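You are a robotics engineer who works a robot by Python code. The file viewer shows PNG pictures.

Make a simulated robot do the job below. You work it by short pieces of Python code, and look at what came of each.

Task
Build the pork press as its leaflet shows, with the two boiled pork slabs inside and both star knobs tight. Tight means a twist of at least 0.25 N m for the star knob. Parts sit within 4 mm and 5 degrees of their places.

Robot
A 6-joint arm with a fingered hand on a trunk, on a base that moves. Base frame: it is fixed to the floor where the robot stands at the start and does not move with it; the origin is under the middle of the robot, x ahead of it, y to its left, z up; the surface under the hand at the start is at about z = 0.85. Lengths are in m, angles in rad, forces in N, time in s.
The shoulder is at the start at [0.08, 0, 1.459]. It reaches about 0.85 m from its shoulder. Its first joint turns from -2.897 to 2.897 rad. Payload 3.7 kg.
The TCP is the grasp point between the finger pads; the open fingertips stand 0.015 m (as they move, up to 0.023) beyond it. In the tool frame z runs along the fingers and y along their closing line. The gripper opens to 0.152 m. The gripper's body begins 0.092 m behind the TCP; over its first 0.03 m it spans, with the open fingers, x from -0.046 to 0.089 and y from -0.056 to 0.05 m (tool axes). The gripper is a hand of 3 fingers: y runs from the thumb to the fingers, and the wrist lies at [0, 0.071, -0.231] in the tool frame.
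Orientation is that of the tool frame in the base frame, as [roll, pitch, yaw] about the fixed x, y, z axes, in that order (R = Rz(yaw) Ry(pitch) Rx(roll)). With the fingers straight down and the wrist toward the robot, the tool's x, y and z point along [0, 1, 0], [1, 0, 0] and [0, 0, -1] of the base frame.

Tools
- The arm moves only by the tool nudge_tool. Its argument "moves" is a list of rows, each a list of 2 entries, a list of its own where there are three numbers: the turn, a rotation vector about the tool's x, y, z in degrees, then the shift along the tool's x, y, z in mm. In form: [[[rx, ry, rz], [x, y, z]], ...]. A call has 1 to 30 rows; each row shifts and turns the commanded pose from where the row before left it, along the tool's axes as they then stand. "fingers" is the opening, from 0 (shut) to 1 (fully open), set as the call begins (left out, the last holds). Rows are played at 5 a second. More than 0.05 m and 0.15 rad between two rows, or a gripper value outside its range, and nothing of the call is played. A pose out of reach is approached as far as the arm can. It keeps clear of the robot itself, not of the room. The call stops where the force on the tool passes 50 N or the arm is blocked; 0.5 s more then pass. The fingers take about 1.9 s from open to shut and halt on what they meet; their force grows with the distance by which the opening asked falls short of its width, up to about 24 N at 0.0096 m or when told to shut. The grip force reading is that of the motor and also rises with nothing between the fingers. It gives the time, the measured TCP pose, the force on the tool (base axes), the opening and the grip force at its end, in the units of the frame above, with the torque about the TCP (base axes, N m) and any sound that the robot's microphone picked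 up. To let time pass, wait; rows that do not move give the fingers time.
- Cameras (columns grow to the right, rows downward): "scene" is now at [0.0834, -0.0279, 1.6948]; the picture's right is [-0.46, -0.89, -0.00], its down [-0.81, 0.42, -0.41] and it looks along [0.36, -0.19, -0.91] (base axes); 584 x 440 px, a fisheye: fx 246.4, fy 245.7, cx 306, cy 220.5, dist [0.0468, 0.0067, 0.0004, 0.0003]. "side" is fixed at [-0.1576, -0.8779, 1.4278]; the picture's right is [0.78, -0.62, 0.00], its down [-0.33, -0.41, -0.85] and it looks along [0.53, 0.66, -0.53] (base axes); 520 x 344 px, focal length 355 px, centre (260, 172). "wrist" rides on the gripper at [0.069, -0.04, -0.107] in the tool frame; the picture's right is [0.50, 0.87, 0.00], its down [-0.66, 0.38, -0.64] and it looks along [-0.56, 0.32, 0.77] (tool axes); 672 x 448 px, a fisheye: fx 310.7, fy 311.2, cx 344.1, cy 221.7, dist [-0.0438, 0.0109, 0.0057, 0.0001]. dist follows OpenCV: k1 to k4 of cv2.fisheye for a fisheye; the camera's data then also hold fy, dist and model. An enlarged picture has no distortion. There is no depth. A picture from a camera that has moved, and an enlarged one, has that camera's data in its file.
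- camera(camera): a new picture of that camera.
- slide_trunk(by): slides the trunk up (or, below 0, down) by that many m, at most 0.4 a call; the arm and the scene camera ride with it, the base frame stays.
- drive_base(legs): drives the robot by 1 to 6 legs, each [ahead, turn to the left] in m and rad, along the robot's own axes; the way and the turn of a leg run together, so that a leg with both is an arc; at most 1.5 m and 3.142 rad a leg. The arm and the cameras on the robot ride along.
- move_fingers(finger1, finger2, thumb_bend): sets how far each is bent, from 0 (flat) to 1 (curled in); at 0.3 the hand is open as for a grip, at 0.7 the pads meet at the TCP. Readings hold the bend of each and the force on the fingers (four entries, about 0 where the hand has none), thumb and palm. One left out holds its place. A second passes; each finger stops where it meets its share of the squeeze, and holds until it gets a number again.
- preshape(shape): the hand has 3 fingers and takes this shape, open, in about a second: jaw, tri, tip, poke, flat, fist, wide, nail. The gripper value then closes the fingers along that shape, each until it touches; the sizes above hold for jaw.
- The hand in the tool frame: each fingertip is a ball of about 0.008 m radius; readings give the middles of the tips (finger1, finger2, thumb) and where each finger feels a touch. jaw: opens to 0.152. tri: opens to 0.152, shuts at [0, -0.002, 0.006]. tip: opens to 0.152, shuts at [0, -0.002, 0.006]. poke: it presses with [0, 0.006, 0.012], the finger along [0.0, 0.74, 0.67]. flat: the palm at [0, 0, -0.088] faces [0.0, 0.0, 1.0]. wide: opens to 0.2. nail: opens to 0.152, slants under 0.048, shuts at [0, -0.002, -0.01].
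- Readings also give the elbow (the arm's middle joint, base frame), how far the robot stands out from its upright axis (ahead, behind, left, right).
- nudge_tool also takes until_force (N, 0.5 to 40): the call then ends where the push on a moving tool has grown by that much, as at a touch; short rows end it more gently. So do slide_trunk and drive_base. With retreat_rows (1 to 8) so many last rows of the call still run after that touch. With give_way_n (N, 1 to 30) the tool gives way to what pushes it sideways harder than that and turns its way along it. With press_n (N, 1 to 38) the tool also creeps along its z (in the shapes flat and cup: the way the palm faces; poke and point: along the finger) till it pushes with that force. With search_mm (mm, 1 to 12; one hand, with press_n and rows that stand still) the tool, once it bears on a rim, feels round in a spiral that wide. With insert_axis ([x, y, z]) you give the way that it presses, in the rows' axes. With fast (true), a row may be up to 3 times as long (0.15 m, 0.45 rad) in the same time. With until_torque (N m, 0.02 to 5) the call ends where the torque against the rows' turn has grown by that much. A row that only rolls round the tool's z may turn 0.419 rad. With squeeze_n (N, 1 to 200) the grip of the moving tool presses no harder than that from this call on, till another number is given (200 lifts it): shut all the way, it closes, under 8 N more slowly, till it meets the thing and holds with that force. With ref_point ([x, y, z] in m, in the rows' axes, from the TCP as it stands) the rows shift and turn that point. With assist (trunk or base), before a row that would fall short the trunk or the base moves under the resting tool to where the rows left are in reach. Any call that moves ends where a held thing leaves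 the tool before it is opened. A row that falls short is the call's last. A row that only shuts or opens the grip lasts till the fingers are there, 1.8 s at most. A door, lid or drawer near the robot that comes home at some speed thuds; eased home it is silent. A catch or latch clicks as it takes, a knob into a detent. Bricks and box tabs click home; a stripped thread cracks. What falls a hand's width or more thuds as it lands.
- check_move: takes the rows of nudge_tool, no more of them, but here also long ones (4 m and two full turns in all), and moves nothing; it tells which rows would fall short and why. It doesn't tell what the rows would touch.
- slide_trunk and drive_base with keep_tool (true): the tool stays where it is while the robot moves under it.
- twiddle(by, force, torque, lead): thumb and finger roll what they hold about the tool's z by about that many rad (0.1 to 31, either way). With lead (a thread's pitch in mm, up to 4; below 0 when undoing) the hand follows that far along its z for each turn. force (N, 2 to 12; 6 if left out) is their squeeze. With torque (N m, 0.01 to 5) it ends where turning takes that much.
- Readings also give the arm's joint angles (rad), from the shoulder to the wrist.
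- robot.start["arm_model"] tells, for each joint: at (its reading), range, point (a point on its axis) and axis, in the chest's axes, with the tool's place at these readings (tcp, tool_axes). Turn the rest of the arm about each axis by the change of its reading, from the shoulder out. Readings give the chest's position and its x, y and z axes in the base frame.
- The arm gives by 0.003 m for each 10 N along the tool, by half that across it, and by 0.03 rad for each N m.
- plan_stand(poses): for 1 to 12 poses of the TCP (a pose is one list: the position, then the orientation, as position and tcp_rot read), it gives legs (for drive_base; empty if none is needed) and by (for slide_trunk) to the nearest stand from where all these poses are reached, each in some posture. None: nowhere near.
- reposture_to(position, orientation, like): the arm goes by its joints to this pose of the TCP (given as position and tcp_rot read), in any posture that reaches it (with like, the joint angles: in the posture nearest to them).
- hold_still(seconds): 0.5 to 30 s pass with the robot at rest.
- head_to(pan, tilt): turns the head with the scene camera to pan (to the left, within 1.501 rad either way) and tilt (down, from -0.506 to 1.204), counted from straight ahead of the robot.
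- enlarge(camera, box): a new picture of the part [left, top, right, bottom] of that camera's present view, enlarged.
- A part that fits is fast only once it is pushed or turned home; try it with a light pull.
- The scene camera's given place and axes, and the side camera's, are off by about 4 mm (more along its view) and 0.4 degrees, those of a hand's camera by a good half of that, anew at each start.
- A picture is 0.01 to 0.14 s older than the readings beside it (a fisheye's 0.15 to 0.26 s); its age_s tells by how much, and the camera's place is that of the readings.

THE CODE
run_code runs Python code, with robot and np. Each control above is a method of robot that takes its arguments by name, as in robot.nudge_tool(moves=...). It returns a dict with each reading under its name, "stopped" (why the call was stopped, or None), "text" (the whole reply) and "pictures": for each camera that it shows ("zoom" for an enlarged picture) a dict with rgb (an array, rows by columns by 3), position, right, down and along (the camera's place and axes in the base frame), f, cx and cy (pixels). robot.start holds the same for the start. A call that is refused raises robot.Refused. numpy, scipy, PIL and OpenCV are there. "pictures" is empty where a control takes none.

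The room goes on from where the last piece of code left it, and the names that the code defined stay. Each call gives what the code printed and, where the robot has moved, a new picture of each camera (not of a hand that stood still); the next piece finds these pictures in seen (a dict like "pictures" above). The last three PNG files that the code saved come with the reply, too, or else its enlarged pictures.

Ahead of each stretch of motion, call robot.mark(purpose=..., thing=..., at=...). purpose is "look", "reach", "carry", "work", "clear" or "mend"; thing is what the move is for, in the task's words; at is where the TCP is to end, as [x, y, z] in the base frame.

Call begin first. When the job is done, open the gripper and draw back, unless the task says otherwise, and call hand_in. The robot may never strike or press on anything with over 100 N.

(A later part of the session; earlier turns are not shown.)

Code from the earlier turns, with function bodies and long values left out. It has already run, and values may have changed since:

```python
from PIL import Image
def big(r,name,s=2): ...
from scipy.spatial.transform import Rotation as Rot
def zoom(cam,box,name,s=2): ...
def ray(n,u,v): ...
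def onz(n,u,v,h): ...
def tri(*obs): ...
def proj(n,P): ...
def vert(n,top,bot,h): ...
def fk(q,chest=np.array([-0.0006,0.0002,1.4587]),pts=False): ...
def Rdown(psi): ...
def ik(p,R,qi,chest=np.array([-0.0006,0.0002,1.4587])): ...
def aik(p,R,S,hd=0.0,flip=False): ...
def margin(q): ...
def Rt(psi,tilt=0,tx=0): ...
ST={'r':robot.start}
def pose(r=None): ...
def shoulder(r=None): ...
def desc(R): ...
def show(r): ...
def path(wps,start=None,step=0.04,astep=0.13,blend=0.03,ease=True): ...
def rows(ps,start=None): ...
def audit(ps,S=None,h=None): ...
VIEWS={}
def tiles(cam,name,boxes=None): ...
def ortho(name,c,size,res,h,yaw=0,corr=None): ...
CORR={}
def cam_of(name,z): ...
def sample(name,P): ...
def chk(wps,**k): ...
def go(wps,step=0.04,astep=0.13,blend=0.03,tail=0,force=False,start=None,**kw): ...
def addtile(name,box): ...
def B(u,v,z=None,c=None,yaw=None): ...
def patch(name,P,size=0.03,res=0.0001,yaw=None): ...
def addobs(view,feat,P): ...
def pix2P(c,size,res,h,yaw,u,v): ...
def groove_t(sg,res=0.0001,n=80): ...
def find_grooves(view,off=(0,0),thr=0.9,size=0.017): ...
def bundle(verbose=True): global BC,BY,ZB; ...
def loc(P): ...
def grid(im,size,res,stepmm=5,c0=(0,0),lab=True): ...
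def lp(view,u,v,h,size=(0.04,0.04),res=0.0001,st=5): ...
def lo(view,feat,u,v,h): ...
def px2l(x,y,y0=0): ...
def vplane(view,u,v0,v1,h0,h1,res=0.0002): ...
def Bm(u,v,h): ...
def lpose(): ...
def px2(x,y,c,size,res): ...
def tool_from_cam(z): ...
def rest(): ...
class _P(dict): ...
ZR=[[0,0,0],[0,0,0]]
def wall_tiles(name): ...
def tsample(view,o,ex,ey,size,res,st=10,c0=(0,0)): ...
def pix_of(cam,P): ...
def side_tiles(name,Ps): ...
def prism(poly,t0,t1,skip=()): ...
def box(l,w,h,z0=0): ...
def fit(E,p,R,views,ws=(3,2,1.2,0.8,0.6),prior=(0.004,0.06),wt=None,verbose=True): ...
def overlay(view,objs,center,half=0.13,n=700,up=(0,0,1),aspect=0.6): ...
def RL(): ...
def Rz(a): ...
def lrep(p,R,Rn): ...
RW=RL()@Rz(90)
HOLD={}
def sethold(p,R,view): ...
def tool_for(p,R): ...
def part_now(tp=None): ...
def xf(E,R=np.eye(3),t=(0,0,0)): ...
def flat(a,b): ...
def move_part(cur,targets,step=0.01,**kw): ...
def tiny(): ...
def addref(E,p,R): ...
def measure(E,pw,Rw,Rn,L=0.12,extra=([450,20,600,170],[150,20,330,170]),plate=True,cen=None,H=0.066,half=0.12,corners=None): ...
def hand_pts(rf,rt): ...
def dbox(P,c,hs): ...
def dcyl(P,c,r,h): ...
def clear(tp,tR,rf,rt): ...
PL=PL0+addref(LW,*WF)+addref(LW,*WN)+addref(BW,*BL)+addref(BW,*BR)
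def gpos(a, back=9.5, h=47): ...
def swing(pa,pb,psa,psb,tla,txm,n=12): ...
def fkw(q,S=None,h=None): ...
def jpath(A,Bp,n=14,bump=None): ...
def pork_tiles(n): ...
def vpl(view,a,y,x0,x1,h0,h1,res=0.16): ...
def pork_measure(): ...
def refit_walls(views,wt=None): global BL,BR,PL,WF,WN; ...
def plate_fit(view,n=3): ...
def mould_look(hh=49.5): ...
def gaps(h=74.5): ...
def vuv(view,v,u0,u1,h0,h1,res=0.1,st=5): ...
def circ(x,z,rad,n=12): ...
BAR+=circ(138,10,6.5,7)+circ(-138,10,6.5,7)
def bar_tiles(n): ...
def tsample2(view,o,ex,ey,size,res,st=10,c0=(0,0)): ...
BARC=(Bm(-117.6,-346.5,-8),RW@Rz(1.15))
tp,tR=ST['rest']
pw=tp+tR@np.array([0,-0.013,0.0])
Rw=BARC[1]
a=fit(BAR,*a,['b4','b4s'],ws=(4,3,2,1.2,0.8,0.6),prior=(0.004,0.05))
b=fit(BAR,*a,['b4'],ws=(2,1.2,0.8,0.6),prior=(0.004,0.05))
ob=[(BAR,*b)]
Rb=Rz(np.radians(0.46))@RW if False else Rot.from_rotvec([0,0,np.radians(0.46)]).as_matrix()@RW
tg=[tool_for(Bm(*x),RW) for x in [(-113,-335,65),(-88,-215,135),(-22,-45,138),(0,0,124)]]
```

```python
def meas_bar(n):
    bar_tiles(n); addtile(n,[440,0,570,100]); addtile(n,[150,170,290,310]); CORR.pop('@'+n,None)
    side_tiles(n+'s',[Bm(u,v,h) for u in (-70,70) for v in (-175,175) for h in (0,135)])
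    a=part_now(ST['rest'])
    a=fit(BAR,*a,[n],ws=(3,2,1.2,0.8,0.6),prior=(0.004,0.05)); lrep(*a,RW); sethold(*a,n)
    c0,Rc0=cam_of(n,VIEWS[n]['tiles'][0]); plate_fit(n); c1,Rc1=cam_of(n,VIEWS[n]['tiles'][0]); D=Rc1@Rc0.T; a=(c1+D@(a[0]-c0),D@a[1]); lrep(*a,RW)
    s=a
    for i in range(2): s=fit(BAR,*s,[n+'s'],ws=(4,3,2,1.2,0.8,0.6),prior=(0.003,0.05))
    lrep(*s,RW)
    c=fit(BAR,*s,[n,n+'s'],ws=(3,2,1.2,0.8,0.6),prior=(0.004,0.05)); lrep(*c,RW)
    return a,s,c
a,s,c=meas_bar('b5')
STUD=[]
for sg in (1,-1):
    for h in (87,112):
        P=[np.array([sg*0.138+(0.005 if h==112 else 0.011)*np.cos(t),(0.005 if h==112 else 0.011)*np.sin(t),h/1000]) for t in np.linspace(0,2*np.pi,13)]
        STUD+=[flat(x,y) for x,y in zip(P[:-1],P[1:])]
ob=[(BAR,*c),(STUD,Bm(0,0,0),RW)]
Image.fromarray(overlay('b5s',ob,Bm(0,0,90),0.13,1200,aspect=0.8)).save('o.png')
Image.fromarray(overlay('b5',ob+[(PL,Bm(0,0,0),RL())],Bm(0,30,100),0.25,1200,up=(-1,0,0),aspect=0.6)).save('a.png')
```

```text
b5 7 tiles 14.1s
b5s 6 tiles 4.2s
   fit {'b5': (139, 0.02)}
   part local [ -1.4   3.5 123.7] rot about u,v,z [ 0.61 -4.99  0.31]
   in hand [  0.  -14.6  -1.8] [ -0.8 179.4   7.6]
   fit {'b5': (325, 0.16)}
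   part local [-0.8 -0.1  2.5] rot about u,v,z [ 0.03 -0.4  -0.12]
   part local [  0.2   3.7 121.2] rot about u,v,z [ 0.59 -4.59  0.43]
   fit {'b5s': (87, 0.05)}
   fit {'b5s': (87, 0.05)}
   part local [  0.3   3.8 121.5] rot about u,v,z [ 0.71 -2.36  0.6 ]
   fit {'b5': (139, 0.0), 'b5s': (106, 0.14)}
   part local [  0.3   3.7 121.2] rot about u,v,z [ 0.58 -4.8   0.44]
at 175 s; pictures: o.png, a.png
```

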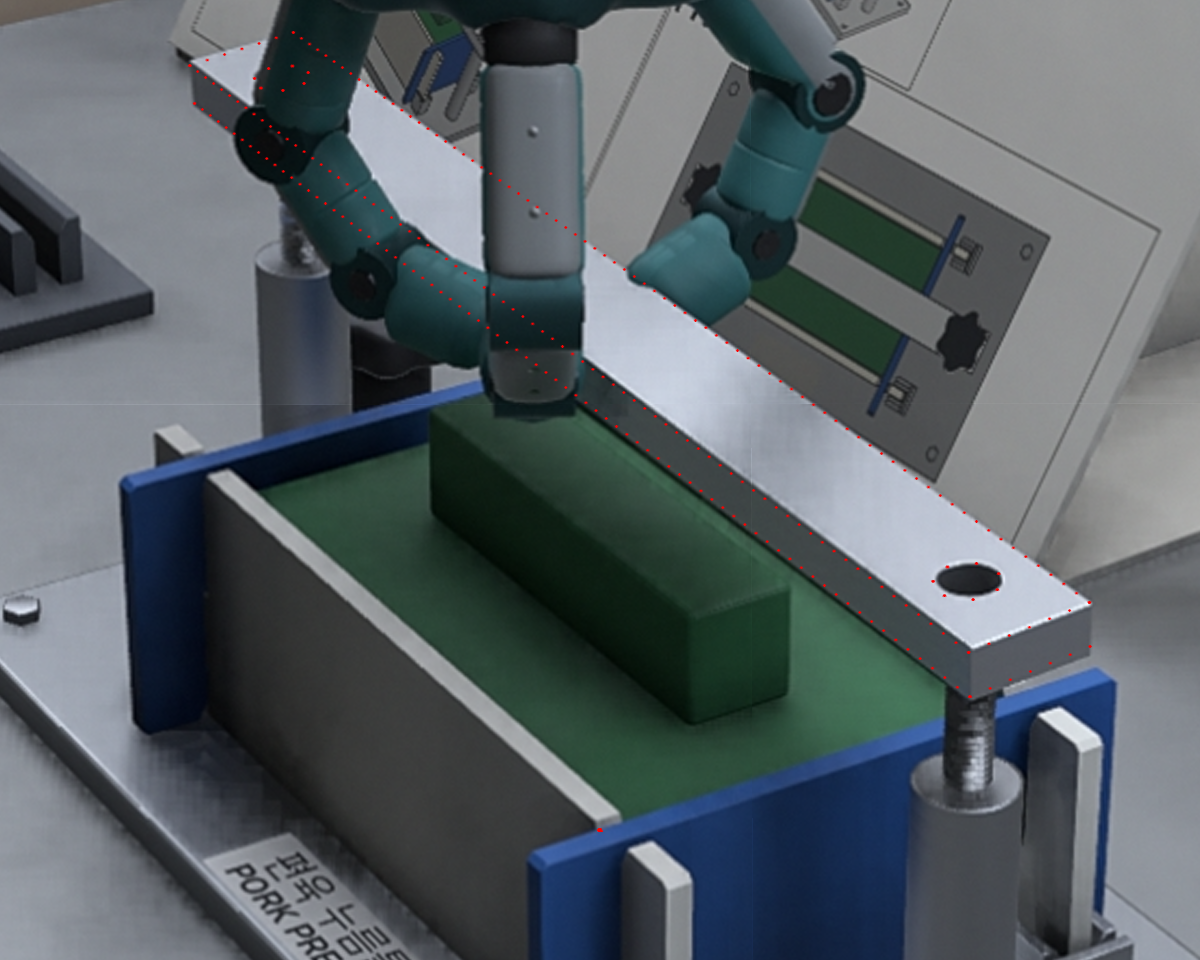

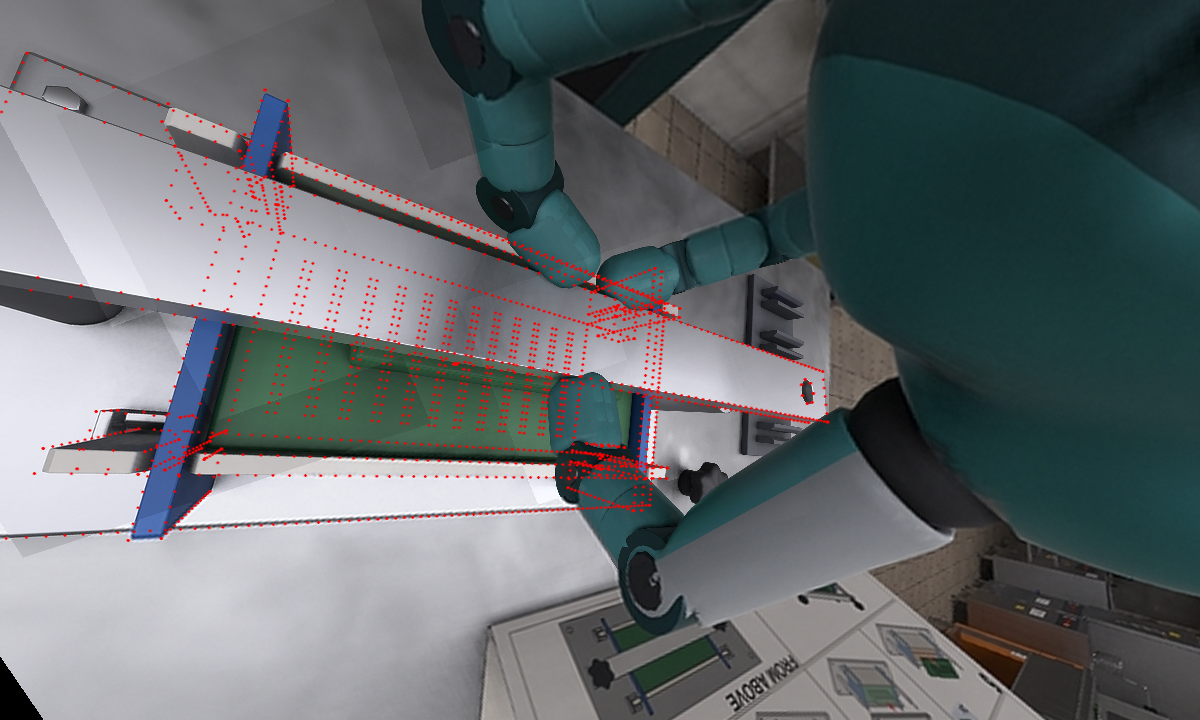

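```python
def rl(deg): return Rot.from_rotvec(RL()@np.radians(deg)).as_matrix()
cur=(Bm(0.3,3.7,121.3),rl([0.62,-3.5,0.48])@RW)
r=move_part(cur,[(Bm(0.3,0.4,116),rl([0.05,-3.5,0.05])@RW)],step=0.001,tail=1)
rest(); a,s,c=meas_bar('b6')
ob=[(BAR,*c)]
Image.fromarray(overlay('b6s',ob,Bm(0,0,90),0.13,1200,aspect=0.8)).save('o.png')
```

```text
t 176.9 stop None p [ 0.3807 -0.1846  0.9714] psi 173.00 tilt [0.26 0.57 0.  ] F [0.0, 0.4, -2.8] T [-0.01, 0.01, -0.01] gap 0.0333 grip 22.1
   q [0.668, -0.276, 0.0, 2.3, 0.389, -1.431, 2.571] chest [0.091, -0.0368, 1.4571] ff [8.2, 16.1, 0.0, 0.0, 24.4, 0.1] tips [[0.0135, 0.0072, -0.014], [-0.0109, 0.0068, -0.0099], [0.0009, -0.0334, -0.0105]]
   err mm [ 0.7 -0.5 -2.7] deg [-0.15 -0.13 -0.02] rows 9
   rest local [-15.8  -1.4 114.2] dpsi 0.45 tilt [0.24 0.46 0.  ]
b6 7 tiles 13.5s
b6s 6 tiles 4.1s
   fit {'b6': (102, 0.01)}
   part local [ -4.2  12.1 110.9] rot about u,v,z [0.1 5.6 0. ]
   in hand [-13.5 -11.7   3.3] [ -0.7 179.2  -9.1]
   fit {'b6': (346, 0.12)}
   part local [-0.9  0.8  0.9] rot about u,v,z [ 0.23 -0.35 -0.  ]
   part local [ -2.7  11.7 109.9] rot about u,v,z [-0.12  5.95 -0.01]
   fit {'b6s': (75, 0.05)}
   fit {'b6s': (85, 0.06)}
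   part local [  5.1   5.9 110.8] rot about u,v,z [ 0.62 -2.81  0.5 ]
   fit {'b6': (56, 0.18), 'b6s': (85, 0.14)}
   part local [  4.    3.6 112. ] rot about u,v,z [ 0.41 -3.78  0.35]
at 177 s; pictures: scene, wrist, side, o.png
```

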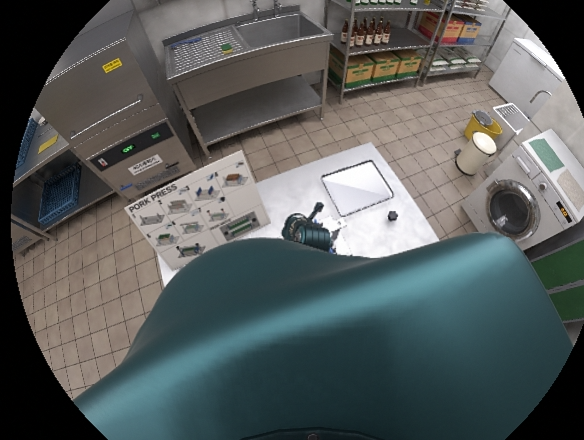

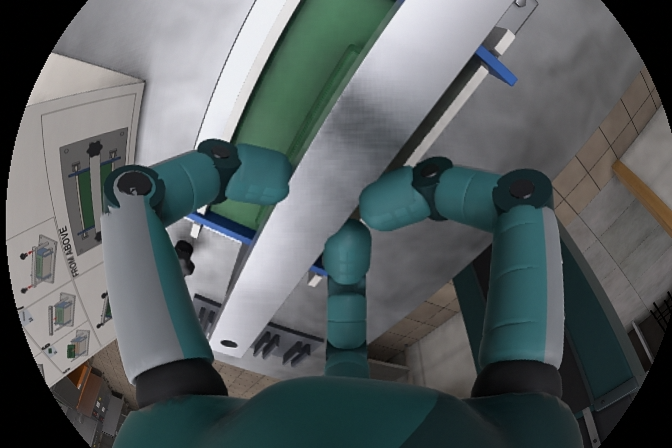

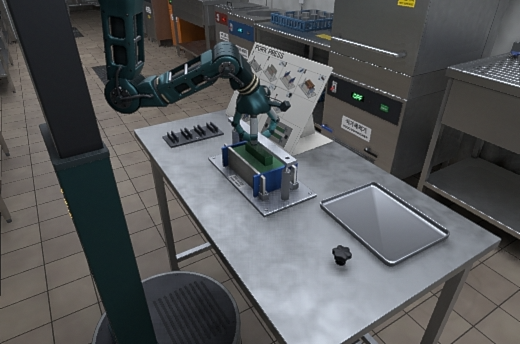

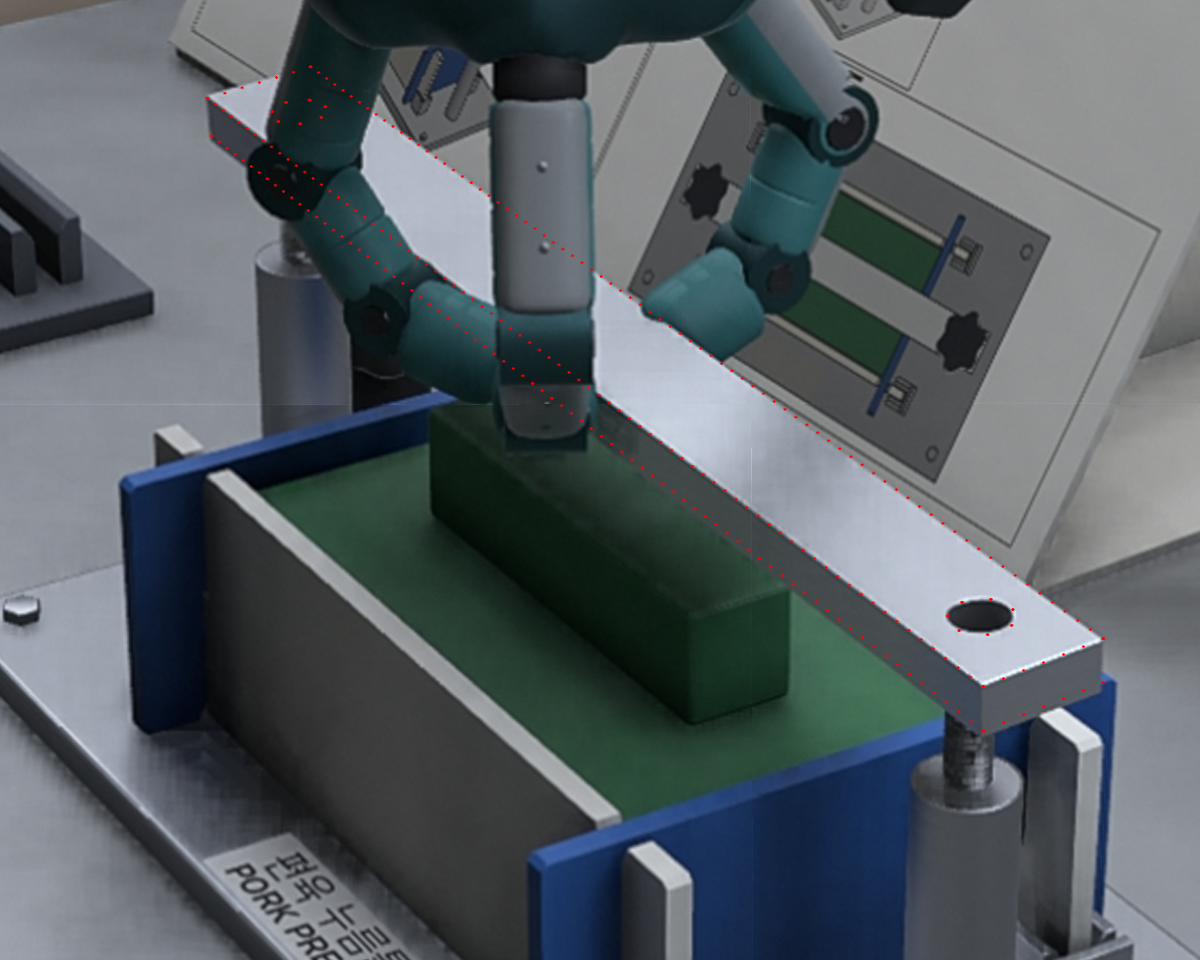

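```python
CORR.pop('@b5',None); 
tp5=tool_from_cam(VIEWS['b5']['tiles'][0]); 
a5=fit(BAR,tp5[0]+tp5[1]@np.array([0,-0.0146,-0.0018]),rl([0.61,-4.99,0.31])@RW,['b5'],ws=(1.2,0.8,0.6),prior=(0.002,0.02)); sethold(*a5,'b5'); H5=dict(HOLD)
def bar_by_hold(n):
    CORR.pop('@'+n,None); tp=tool_from_cam(VIEWS[n]['tiles'][0]); a=(tp[0]+tp[1]@H5['p'],tp[1]@H5['R'])
    a=fit(BAR,*a,[n],ws=(0.8,0.6),prior=(0.001,0.01)); sethold(*a,n)
    c0,Rc0=cam_of(n,VIEWS[n]['tiles'][0]); plate_fit(n); c1,Rc1=cam_of(n,VIEWS[n]['tiles'][0]); D=Rc1@Rc0.T; a=(c1+D@(a[0]-c0),D@a[1]); lrep(*a,RW)
    c=fit(BAR,*a,[n,n+'s'],ws=(1.5,1.2,0.8,0.6),prior=(0.002,0.02)); lrep(*c,RW)
    s=fit(BAR,*c,[n+'s'],ws=(1.5,1.2,0.8,0.6),prior=(0.0005,0.02)); lrep(*s,RW)
    for x in (a,c,s): print('  holes',[loc(x[0]+x[1]@[k*0.138,0,0]).round(1) for k in (1,-1)])
    return c
c=bar_by_hold('b6')
STUD=[]
for sg in (1,-1):
    for h,rad in ((87,11),(87,5),(100,5),(112,5)):
        P=[np.array([sg*138+rad*np.cos(t),rad*np.sin(t),h])/1000 for t in np.linspace(0,2*np.pi,13)]
        STUD+=[(x,y,np.array([0,0,1.]),np.array([0,0,1.])) for x,y in zip(P[:-1],P[1:])]
ob=[(BAR,*c),(STUD,Bm(0,0,0),RW)]
Image.fromarray(np.hstack([overlay('b6s',ob,Bm(0,s*138,105),0.03,600,aspect=1.1) for s in (1,-1)])).save('o.png')
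```

```text
fit {'b5': (139, 0.04)}
   in hand [  0.  -14.6  -1.8] [ -0.8 179.4   7.7]
   fit {'b6': (137, 0.01)}
   in hand [  0.  -14.6  -1.8] [ -0.8 179.2   7.8]
   fit {'b6': (346, 0.12)}
   part local [-0.9  0.8  0.9] rot about u,v,z [ 0.23 -0.35 -0.  ]
   part local [  0.3  -1.7 115.2] rot about u,v,z [-0.08 -4.88 -0.01]
   fit {'b6': (136, 0.03), 'b6s': (101, 0.14)}
   part local [  0.3  -1.9 115.1] rot about u,v,z [ 0.01 -4.94 -0.04]
   fit {'b6s': (81, 0.07)}
   part local [  0.4  -1.8 115.4] rot about u,v,z [ 0.24 -2.68  0.12]
  holes [array([  0.4, 136.3, 115. ]), array([   0.3, -139.7,  115.4])]
  holes [array([  0.4, 136.1, 115.1]), array([   0.2, -139.9,  115. ])]
  holes [array([  0.1, 136.2, 115.9]), array([   0.7, -139.8,  114.8])]
at 177 s; pictures: o.png
```

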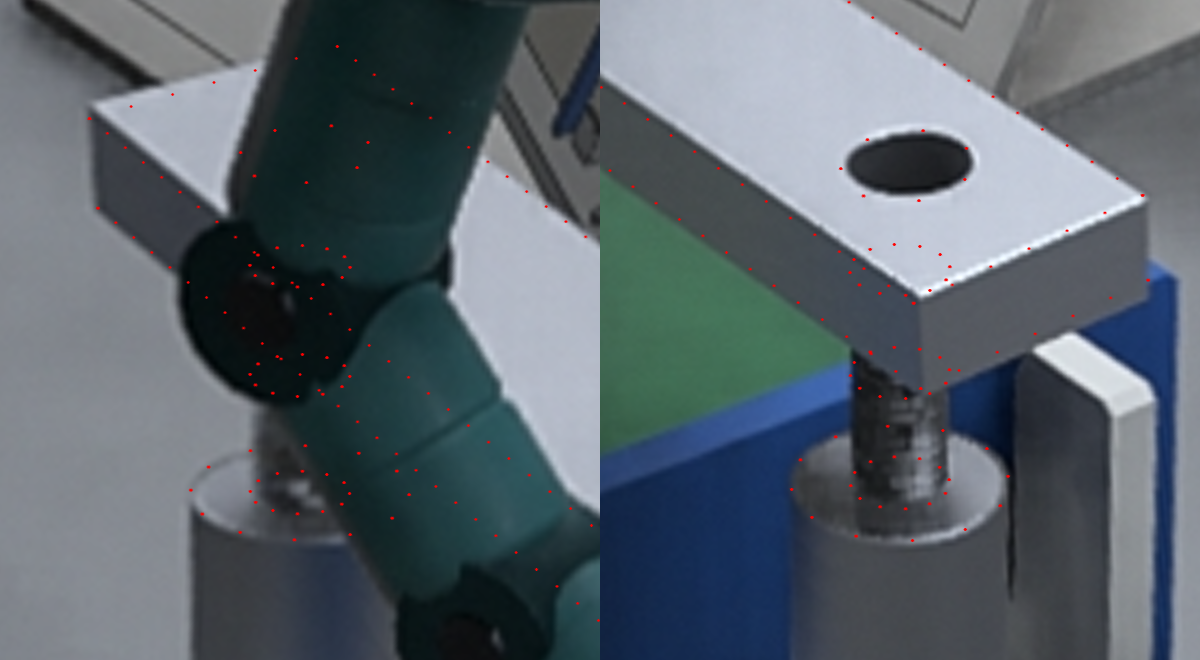

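```python
d=ST['rest'][1].T@RL()@np.array([0,1.45,0])
r=show(robot.nudge_tool(moves=[[[0,0,0],(d/3).tolist()]]*3+[ZR]))
rest(); n='b7'; bar_tiles(n); addtile(n,[440,0,570,100]); addtile(n,[150,170,290,310]); side_tiles(n+'s',[Bm(u,v,h) for u in (-70,70) for v in (-175,175) for h in (0,135)])
c=bar_by_hold(n); tiny()
```

```text
t 178.2 stop None p [ 0.3808 -0.1854  0.972 ] psi 173.00 tilt [0.26 0.57 0.  ] F [0.3, 0.4, -2.5] T [0.01, 0.05, 0.0] gap 0.0336 grip 22.2
   q [0.663, -0.276, 0.0, 2.3, 0.386, -1.431, 2.574] chest [0.091, -0.0369, 1.4571] ff [8.4, 16.2, 0.1, 0.1, 24.5, 0.0] tips [[0.0135, 0.0072, -0.014], [-0.0109, 0.0068, -0.0099], [0.0009, -0.0334, -0.0105]]
   rest local [-14.4  -1.8 115.4] dpsi 0.31 tilt [0.24 0.61 0.  ]
b7 7 tiles 13.9s
b7s 6 tiles 4.1s
   fit {'b7': (138, 0.03)}
   in hand [ -0.  -14.6  -1.8] [ -0.8 179.3   7.7]
   fit {'b7': (347, 0.14)}
   part local [-0.1 -0.6  2. ] rot about u,v,z [ 0.14 -0.33 -0.13]
   part local [  0.9  -0.8 115.2] rot about u,v,z [-0.22 -4.84 -0.01]
   fit {'b7': (137, 0.02), 'b7s': (105, 0.19)}
   part local [  0.9  -1.  115.2] rot about u,v,z [-0.15 -4.92 -0.03]
   fit {'b7s': (85, 0.06)}
   part local [  1.   -0.9 115.5] rot about u,v,z [ 0.11 -2.65  0.1 ]
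  holes [array([  1. , 137.2, 114.7]), array([   0.9, -138.8,  115.8])]
  holes [array([  1. , 137. , 114.8]), array([   0.8, -139. ,  115.5])]
  holes [array([  0.8, 137.1, 115.8]), array([   1.3, -138.9,  115.2])]
at 178 s; pictures: scene, wrist, side, o.png
```

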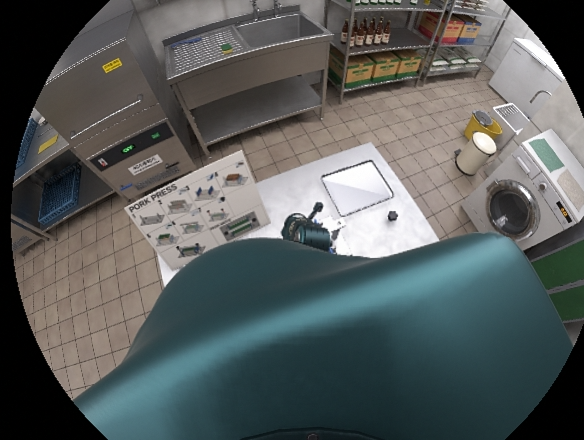

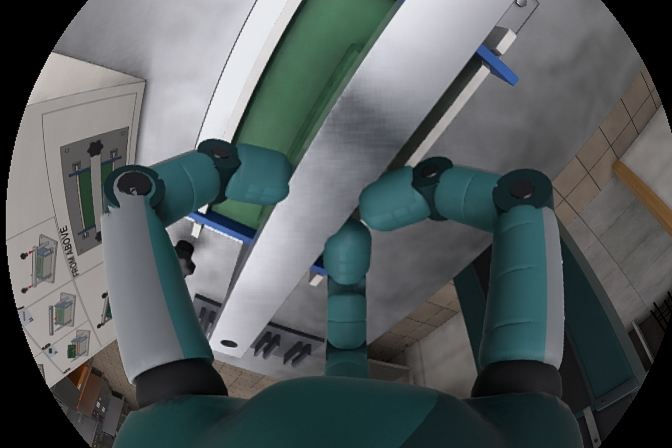

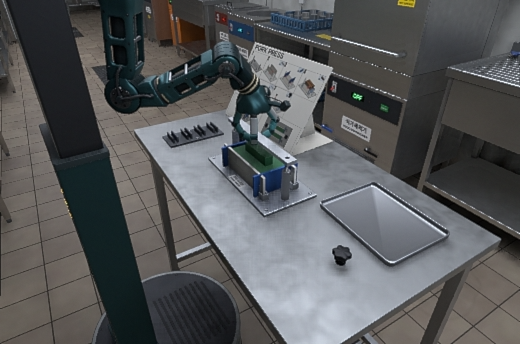

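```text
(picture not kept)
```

```python
r=show(robot.slide_trunk(by=-0.012,until_force=2))
rest(); n='b8'; bar_tiles(n); addtile(n,[440,0,570,100]); addtile(n,[150,170,290,310]); side_tiles(n+'s',[Bm(u,v,h) for u in (-70,70) for v in (-175,175) for h in (0,135)])
c=bar_by_hold(n); ob=[(BAR,*c)]
Image.fromarray(overlay(n+'s',ob,Bm(0,0,90),0.13,1200,aspect=0.7)).save('o.png')
```

```text
t 179.2 stop the force on the tool changed by as much as was asked; the commanded pose is now the measured one p [ 0.3821 -0.1859  0.9695] psi 173.06 tilt [0.15 0.57 0.  ] F [-0.1, 0.4, -3.1] T [0.04, 0.05, 0.0] gap 0.0338 grip 21.7
   q [0.665, -0.278, 0.0, 2.292, 0.387, -1.421, 2.571] chest [0.0914, -0.0371, 1.4572] ff [8.7, 17.3, 0.1, 0.0, 28.1, 0.1] tips [[0.0132, 0.0071, -0.0153], [-0.0109, 0.0066, -0.0113], [0.0003, -0.0329, -0.0114]]
   rest local [-15.7  -1.8 112.8] dpsi 0.47 tilt [0.14 0.56 0.  ]
b8 7 tiles 13.9s
b8s 6 tiles 3.7s
   fit {'b8': (138, 0.05)}
   in hand [  0.1 -14.7  -2.8] [ -0.7 179.5  10.4]
   fit {'b8': (343, 0.12)}
   part local [-2.1 -0.1  0.7] rot about u,v,z [ 0.19 -0.15  0.04]
   part local [  1.3  -1.2 114.9] rot about u,v,z [-0.5  -6.6   0.05]
   fit {'b8': (134, 0.05), 'b8s': (80, 0.19)}
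   part local [  1.3  -2.7 114.9] rot about u,v,z [-0.24 -6.85 -0.04]
   fit {'b8s': (87, 0.09)}
   part local [  0.7  -2.5 114.5] rot about u,v,z [ 0.08 -4.47  0.08]
  holes [array([  1.3, 136.8, 113.7]), array([   1.4, -139.2,  116.1])]
  holes [array([  1.5, 135.3, 114.3]), array([   1.2, -140.7,  115.4])]
  holes [array([  0.5, 135.6, 114.7]), array([   0.9, -140.5,  114.3])]
at 179 s; pictures: scene, wrist, side, o.png
```

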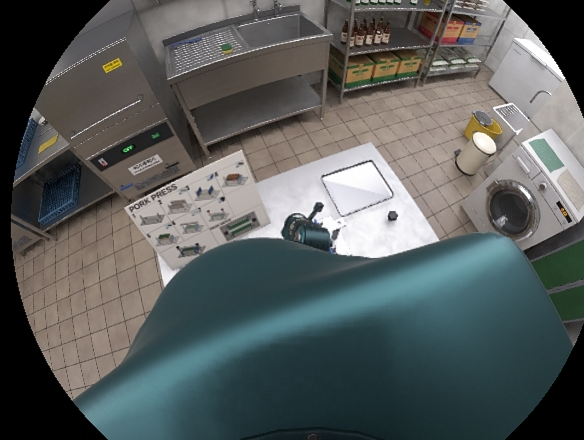

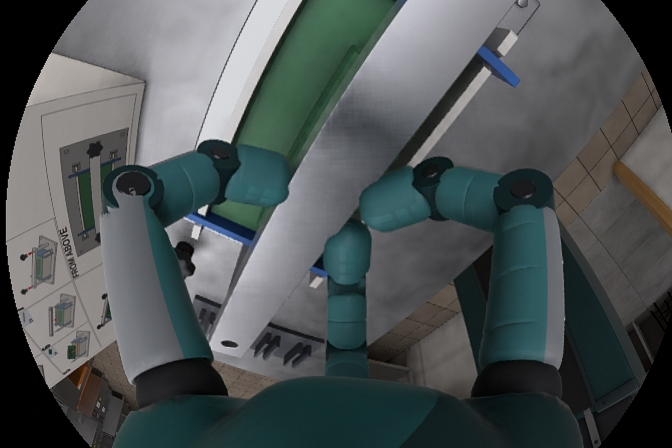

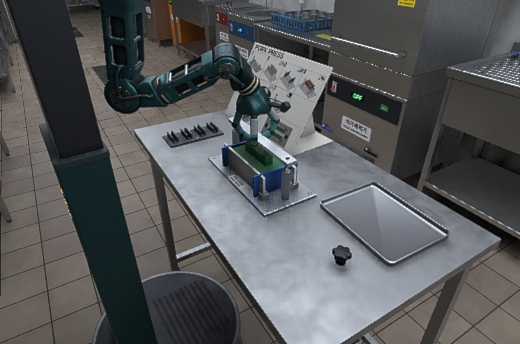

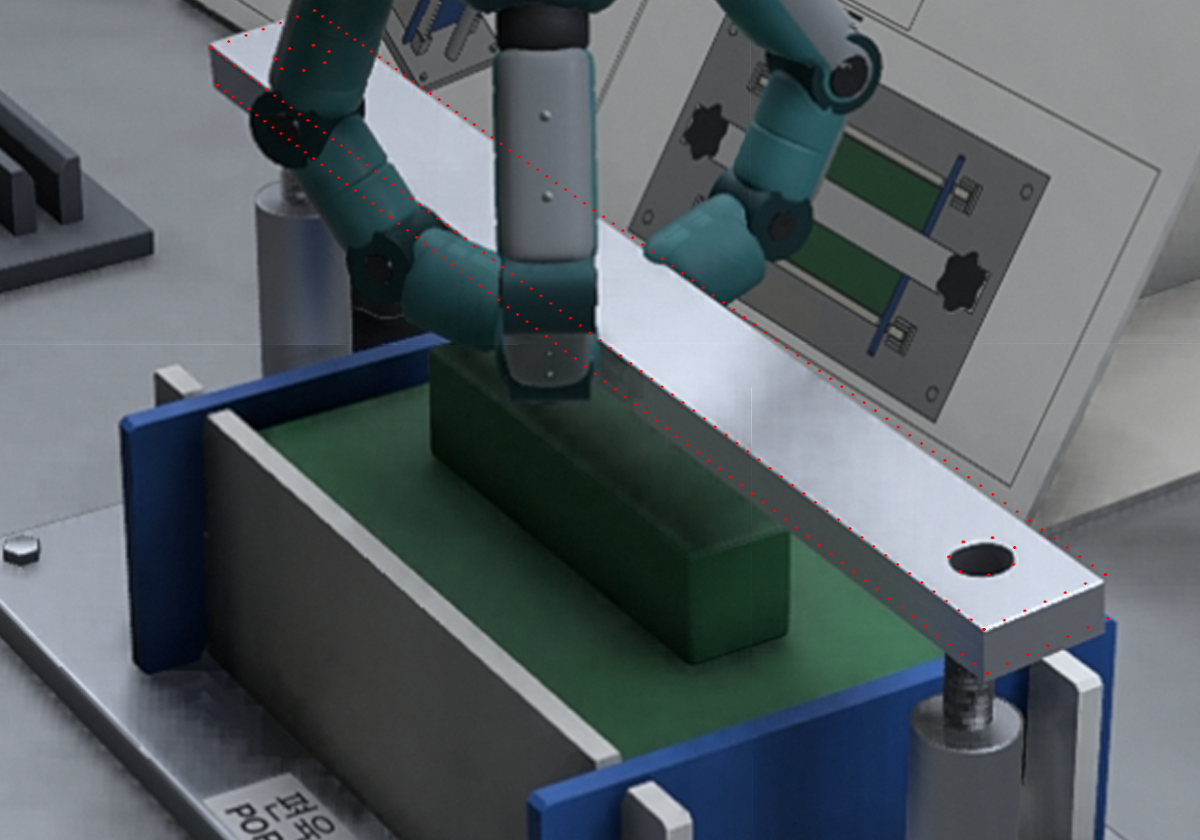

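```python
def lat(view,cen,half=16,h0=-35,h1=25,res=0.05):
    c,_=cam_of(view,VIEWS[view]['tiles'][0]); d=cen-c; d[2]=0; d/=np.linalg.norm(d); ex=np.array([d[1],-d[0],0])
    X,H=np.meshgrid(np.arange(-half,half,res)+res/2,np.arange(h1,h0,-res)-res/2)
    P=cen+(X[...,None]*ex+H[...,None]*np.array([0,0,1.]))/1000
    print('ex local',(RL().T@ex).round(2))
    im=grid(sample(view,P),None,res/1000,2,((h0+h1)/2+loc(cen)[2],0)); im[::6,im.shape[1]//2]=(255,0,0); return im
Image.fromarray(np.hstack([lat(v,Bm(0,-138,112),res=0.065) for v in ('b6s','b7s','b8s')])).save('o.png')
```

```text
ex local [ 0.8 -0.6  0. ]
ex local [ 0.8 -0.6  0. ]
ex local [ 0.8 -0.6  0. ]
at 179 s; pictures: o.png
```

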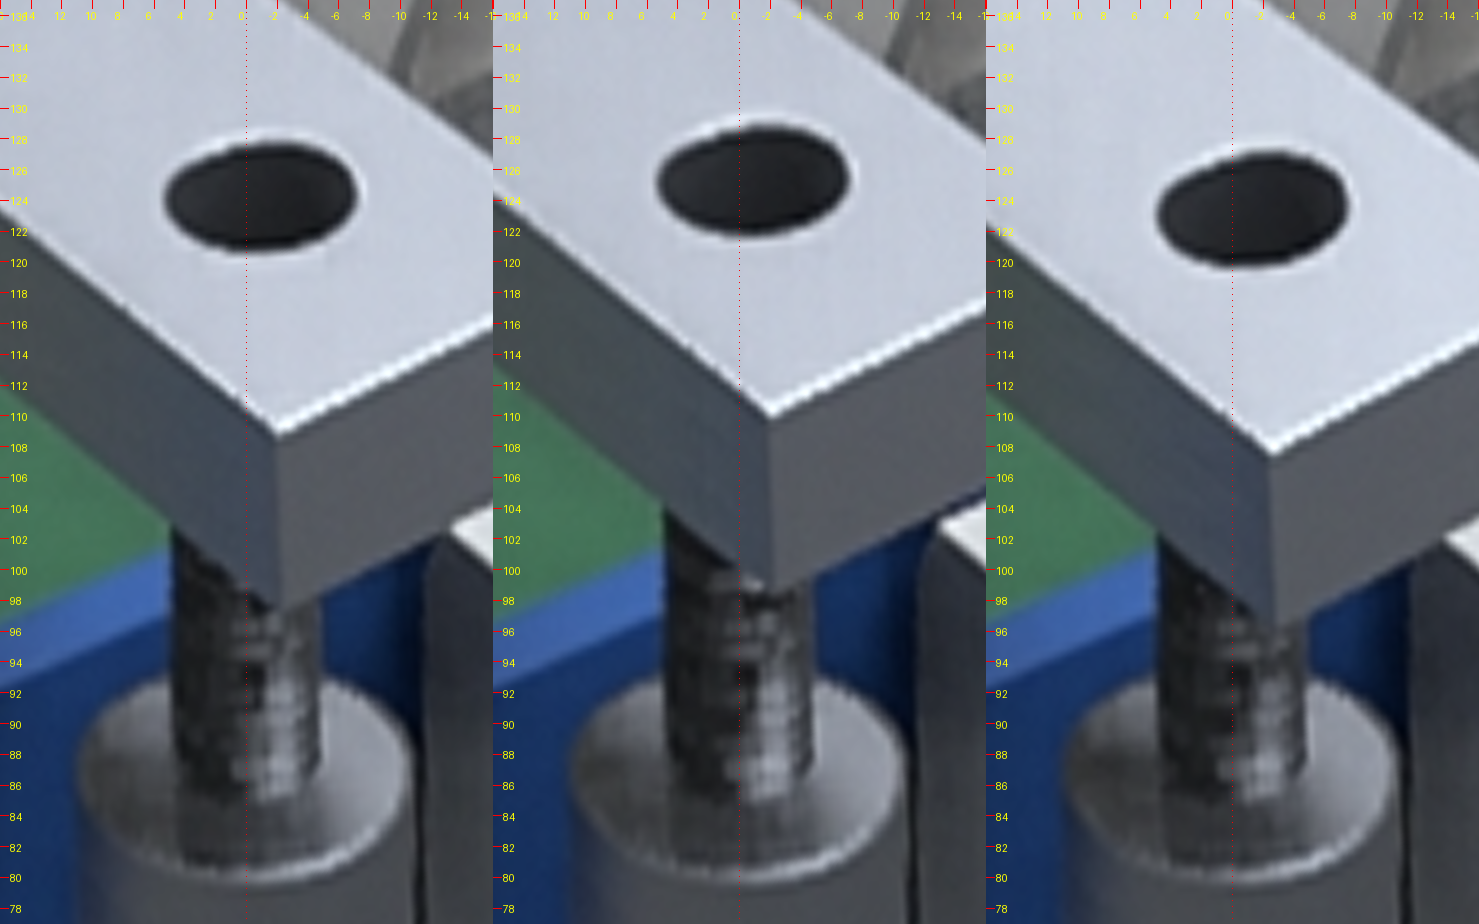

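```python
robot.mark(purpose='carry',thing='bar',at=tool_for(Bm(0,0,88),RW)[0].tolist())
tp8=tool_from_cam(VIEWS['b8']['tiles'][0]); H5=dict(HOLD)
d=ST['rest'][1].T@RL()@np.array([-0.9,1.8,0])
r=show(robot.nudge_tool(moves=[[[0,0,0],(d/4).tolist()]]*4+[ZR]))
def views_bar(n):
    rest(); bar_tiles(n); addtile(n,[440,0,570,100]); addtile(n,[150,170,290,310]); side_tiles(n+'s',[Bm(u,v,h) for u in (-70,70) for v in (-175,175) for h in (0,135)])
    return bar_by_hold(n)
c=views_bar('b9'); Image.fromarray(lat('b9s',Bm(0,-138,112),res=0.065)).save('o.png')
```

```text
t 180.7 stop None p [ 0.3813 -0.1835  0.9703] psi 173.00 tilt [0.26 0.57 0.  ] F [0.5, 0.6, -2.9] T [0.02, 0.02, -0.01] gap 0.034 grip 22.2
   q [0.66, -0.279, 0.0, 2.295, 0.384, -1.419, 2.574] chest [0.091, -0.0368, 1.4572] ff [8.7, 16.8, 0.1, 0.0, 27.7, 0.0] tips [[0.0132, 0.0071, -0.0153], [-0.0112, 0.007, -0.0094], [0.0003, -0.0329, -0.0114]]
   rest local [-14.2   0.4 112.3] dpsi 0.43 tilt [0.34 0.57 0.  ]
b9 7 tiles 21.5s
b9s 6 tiles 7.9s
   fit {'b9': (139, 0.05)}
   in hand [  0.6 -14.8  -2.8] [ -0.6 179.2  11.2]
   fit {'b9': (312, 0.13)}
   part local [-0.4  0.1 -0. ] rot about u,v,z [-0.31  0.36  0.03]
   part local [  0.3  -0.7 115.2] rot about u,v,z [ 0.2  -7.87  0.01]
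   fit {'b9': (136, 0.04), 'b9s': (100, 0.26)}
   part local [  0.3  -1.  115.2] rot about u,v,z [ 0.27 -7.96 -0.01]
   fit {'b9s': (87, 0.11)}
   part local [  0.2  -1.1 114.8] rot about u,v,z [ 0.05 -4.84  0.13]
  holes [array([  0.2, 137.3, 115.7]), array([   0.3, -138.7,  114.7])]
  holes [array([  0.3, 137. , 115.8]), array([   0.3, -139. ,  114.6])]
  holes [array([ -0.1, 136.9, 114.9]), array([   0.6, -139.2,  114.7])]
ex local [ 0.8 -0.6  0. ]
at 181 s; pictures: scene, wrist, side, o.png
```

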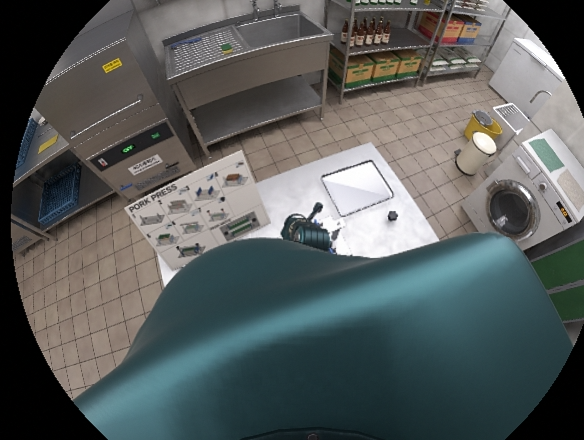

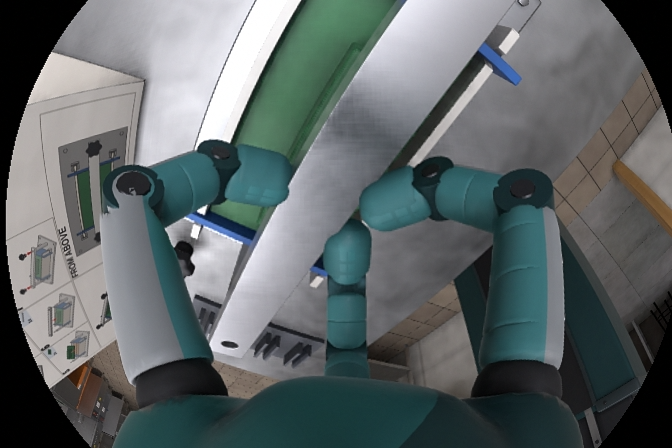

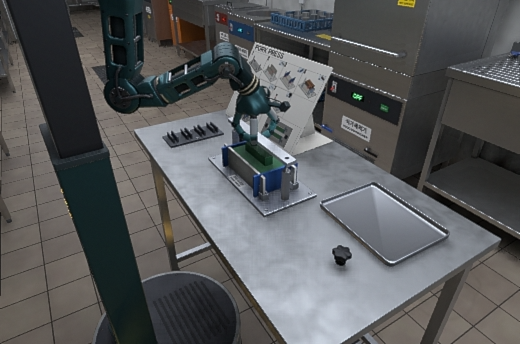

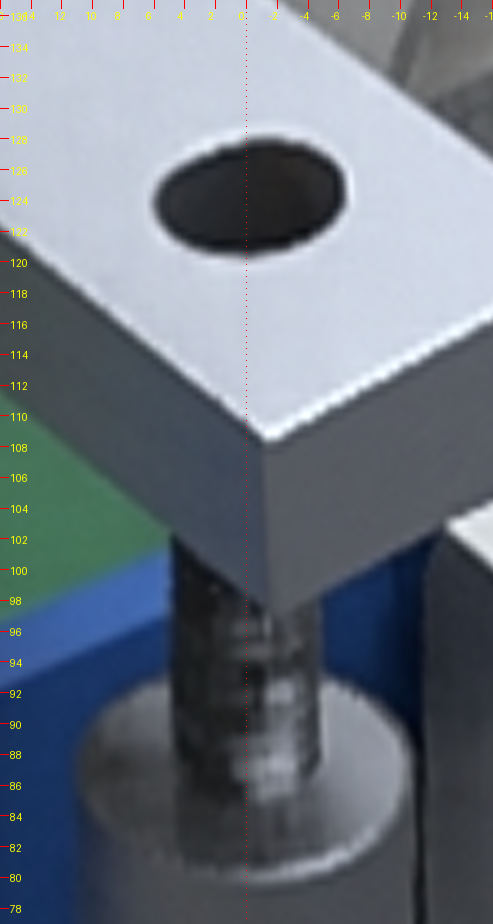

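```python
H5=dict(HOLD)
d=ST['rest'][1].T@RL()@np.array([-0.15,1.05,0])
r=show(robot.nudge_tool(moves=[[[0,0,0],(d/2).tolist()]]*2+[ZR]))
r=show(robot.slide_trunk(by=-0.012,until_force=2))
c=views_bar('b10'); Image.fromarray(lat('b10s',Bm(0,-138,112),res=0.065)).save('o.png')
```

```text
t 181.8 stop None p [ 0.382  -0.1817  0.9717] psi 173.00 tilt [0.26 0.57 0.  ] F [0.2, 0.3, -2.7] T [0.02, 0.03, -0.01] gap 0.034 grip 21.5
   q [0.654, -0.281, 0.0, 2.3, 0.38, -1.421, 2.58] chest [0.091, -0.0369, 1.4572] ff [8.9, 16.7, 0.1, 0.0, 27.7, 0.0] tips [[0.0132, 0.0071, -0.0153], [-0.0112, 0.007, -0.0094], [0.0003, -0.0329, -0.0114]]
t 183.3 stop None p [ 0.382  -0.1835  0.9588] psi 173.00 tilt [0.26 0.57 0.  ] F [-0.1, -1.2, -3.1] T [0.03, 0.03, -0.03] gap 0.034 grip 22.1
   q [0.656, -0.283, 0.0, 2.302, 0.382, -1.422, 2.58] chest [0.09, -0.0369, 1.4462] ff [8.3, 16.6, 0.0, 0.1, 26.8, 0.1] tips [[0.0132, 0.0071, -0.0153], [-0.0112, 0.007, -0.0094], [0.0003, -0.0329, -0.0114]]
   rest local [-15.4   1.1 102.9] dpsi 0.34 tilt [0.22 0.5  0.  ]
b10 7 tiles 19.6s
b10s 6 tiles 8.4s
   fit {'b10': (134, 0.01)}
   in hand [  0.9 -14.8  -2.7] [ -0.7 179.3  11. ]
   fit {'b10': (345, 0.1)}
   part local [-0.7  0.1  2.4] rot about u,v,z [ 0.33 -0.27 -0.07]
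   part local [  0.5   0.7 103.3] rot about u,v,z [-0.47 -6.99 -0.  ]
   fit {'b10': (137, 0.02), 'b10s': (87, 0.34)}
   part local [  0.5   0.3 103.3] rot about u,v,z [-0.39 -6.93 -0.03]
   fit {'b10s': (88, 0.08)}
   part local [  0.2   0.6 103.4] rot about u,v,z [ 0.05 -4.54  0.09]
  holes [array([  0.6, 138.7, 102.2]), array([   0.4, -137.3,  104.4])]
  holes [array([  0.6, 138.3, 102.3]), array([   0.4, -137.7,  104.2])]
  holes [array([  0. , 138.7, 103.5]), array([   0.5, -137.4,  103.3])]
ex local [ 0.8 -0.6  0. ]
at 183 s; pictures: scene, wrist, side, o.png
```

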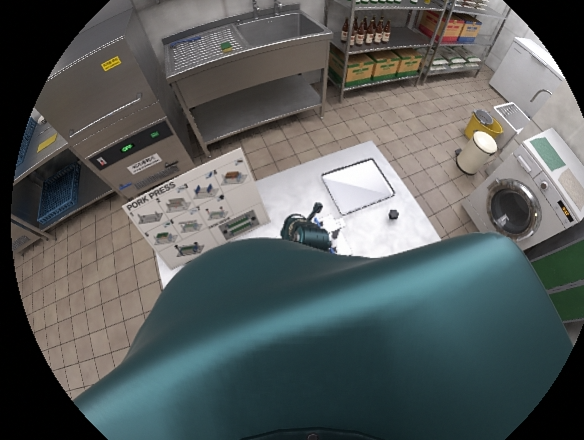

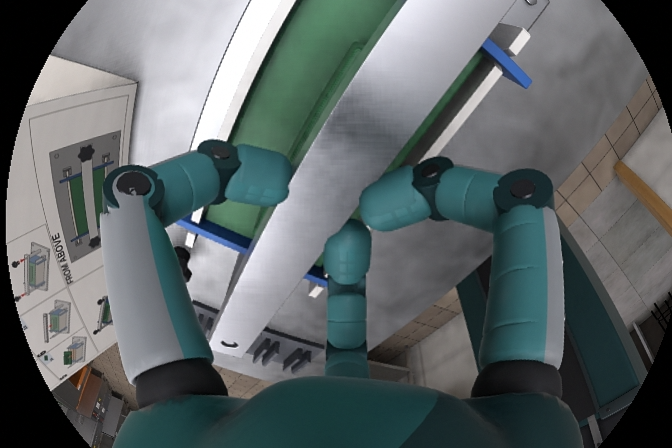

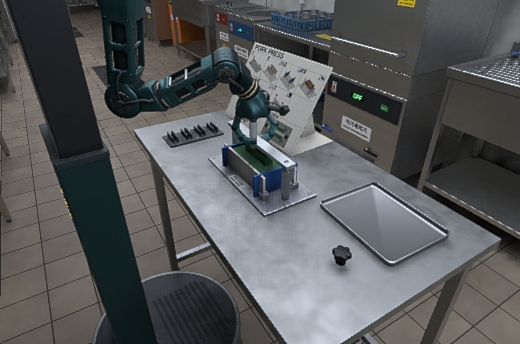

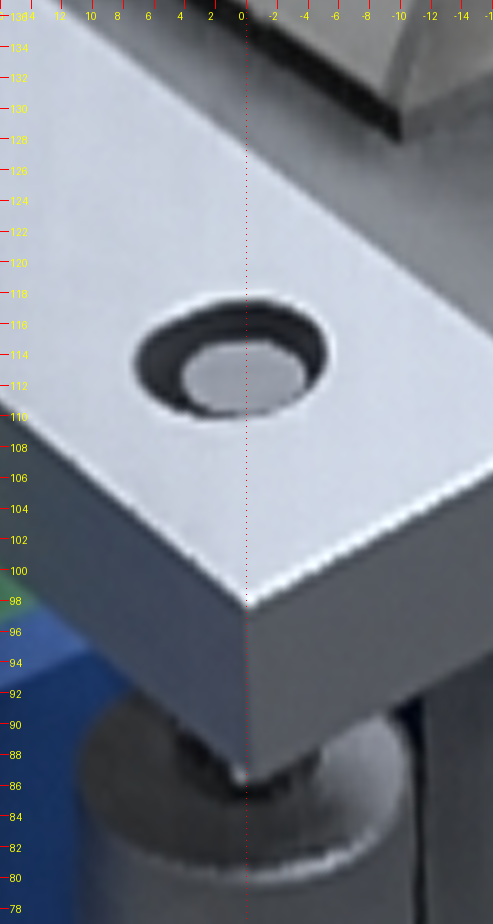

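```python
r=show(robot.slide_trunk(by=-0.018,until_force=3))
c=views_bar('b11'); ob=[(BAR,*c)]
Image.fromarray(overlay('b11s',[],Bm(0,0,80),0.13,1200,aspect=0.7)).save('o.png')
```

```text
t 185.0 stop the force on the tool changed by as much as was asked; the commanded pose is now the measured one p [ 0.3819 -0.1826  0.9449] psi 173.00 tilt [0.26 0.57 0.  ] F [-0.6, -0.3, -0.4] T [0.01, 0.05, -0.01] gap 0.0341 grip 21.8
   q [0.656, -0.283, 0.0, 2.302, 0.382, -1.422, 2.58] chest [0.09, -0.0376, 1.4311] ff [8.0, 16.8, 0.1, 0.0, 26.2, 0.1] tips [[0.0132, 0.0071, -0.0153], [-0.0108, 0.0063, -0.0106], [0.0003, -0.0329, -0.0114]]
   rest local [-14.3   1.1  88.5] dpsi 0.46 tilt [0.31 0.54 0.  ]
b11 7 tiles 22.5s
b11s 6 tiles 7.4s
   fit {'b11': (139, 0.03)}
   in hand [  0.9 -14.8  -3. ] [ -0.9 179.2  10.8]
   fit {'b11': (374, 0.15)}
   part local [-0.   0.3  1.9] rot about u,v,z [0.37 0.21 0.09]
   part local [ 0.1  0.8 89.7] rot about u,v,z [-0.44 -7.41 -0.15]
   fit {'b11': (136, 0.03), 'b11s': (92, 0.16)}
   part local [ 0.1 -0.5 89.5] rot about u,v,z [-0.39 -7.3  -0.16]
   fit {'b11s': (86, 0.11)}
   part local [ 0.2 -0.3 89.8] rot about u,v,z [-0.04 -4.91  0.08]
  holes [array([  0.6, 138.8,  88.6]), array([  -0.3, -137.3,   90.7])]
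  holes [array([  0.5, 137.5,  88.6]), array([  -0.4, -138.5,   90.4])]
  holes [array([ -0. , 137.7,  89.6]), array([   0.3, -138.3,   89.9])]
at 185 s; pictures: scene, wrist, side, o.png
```

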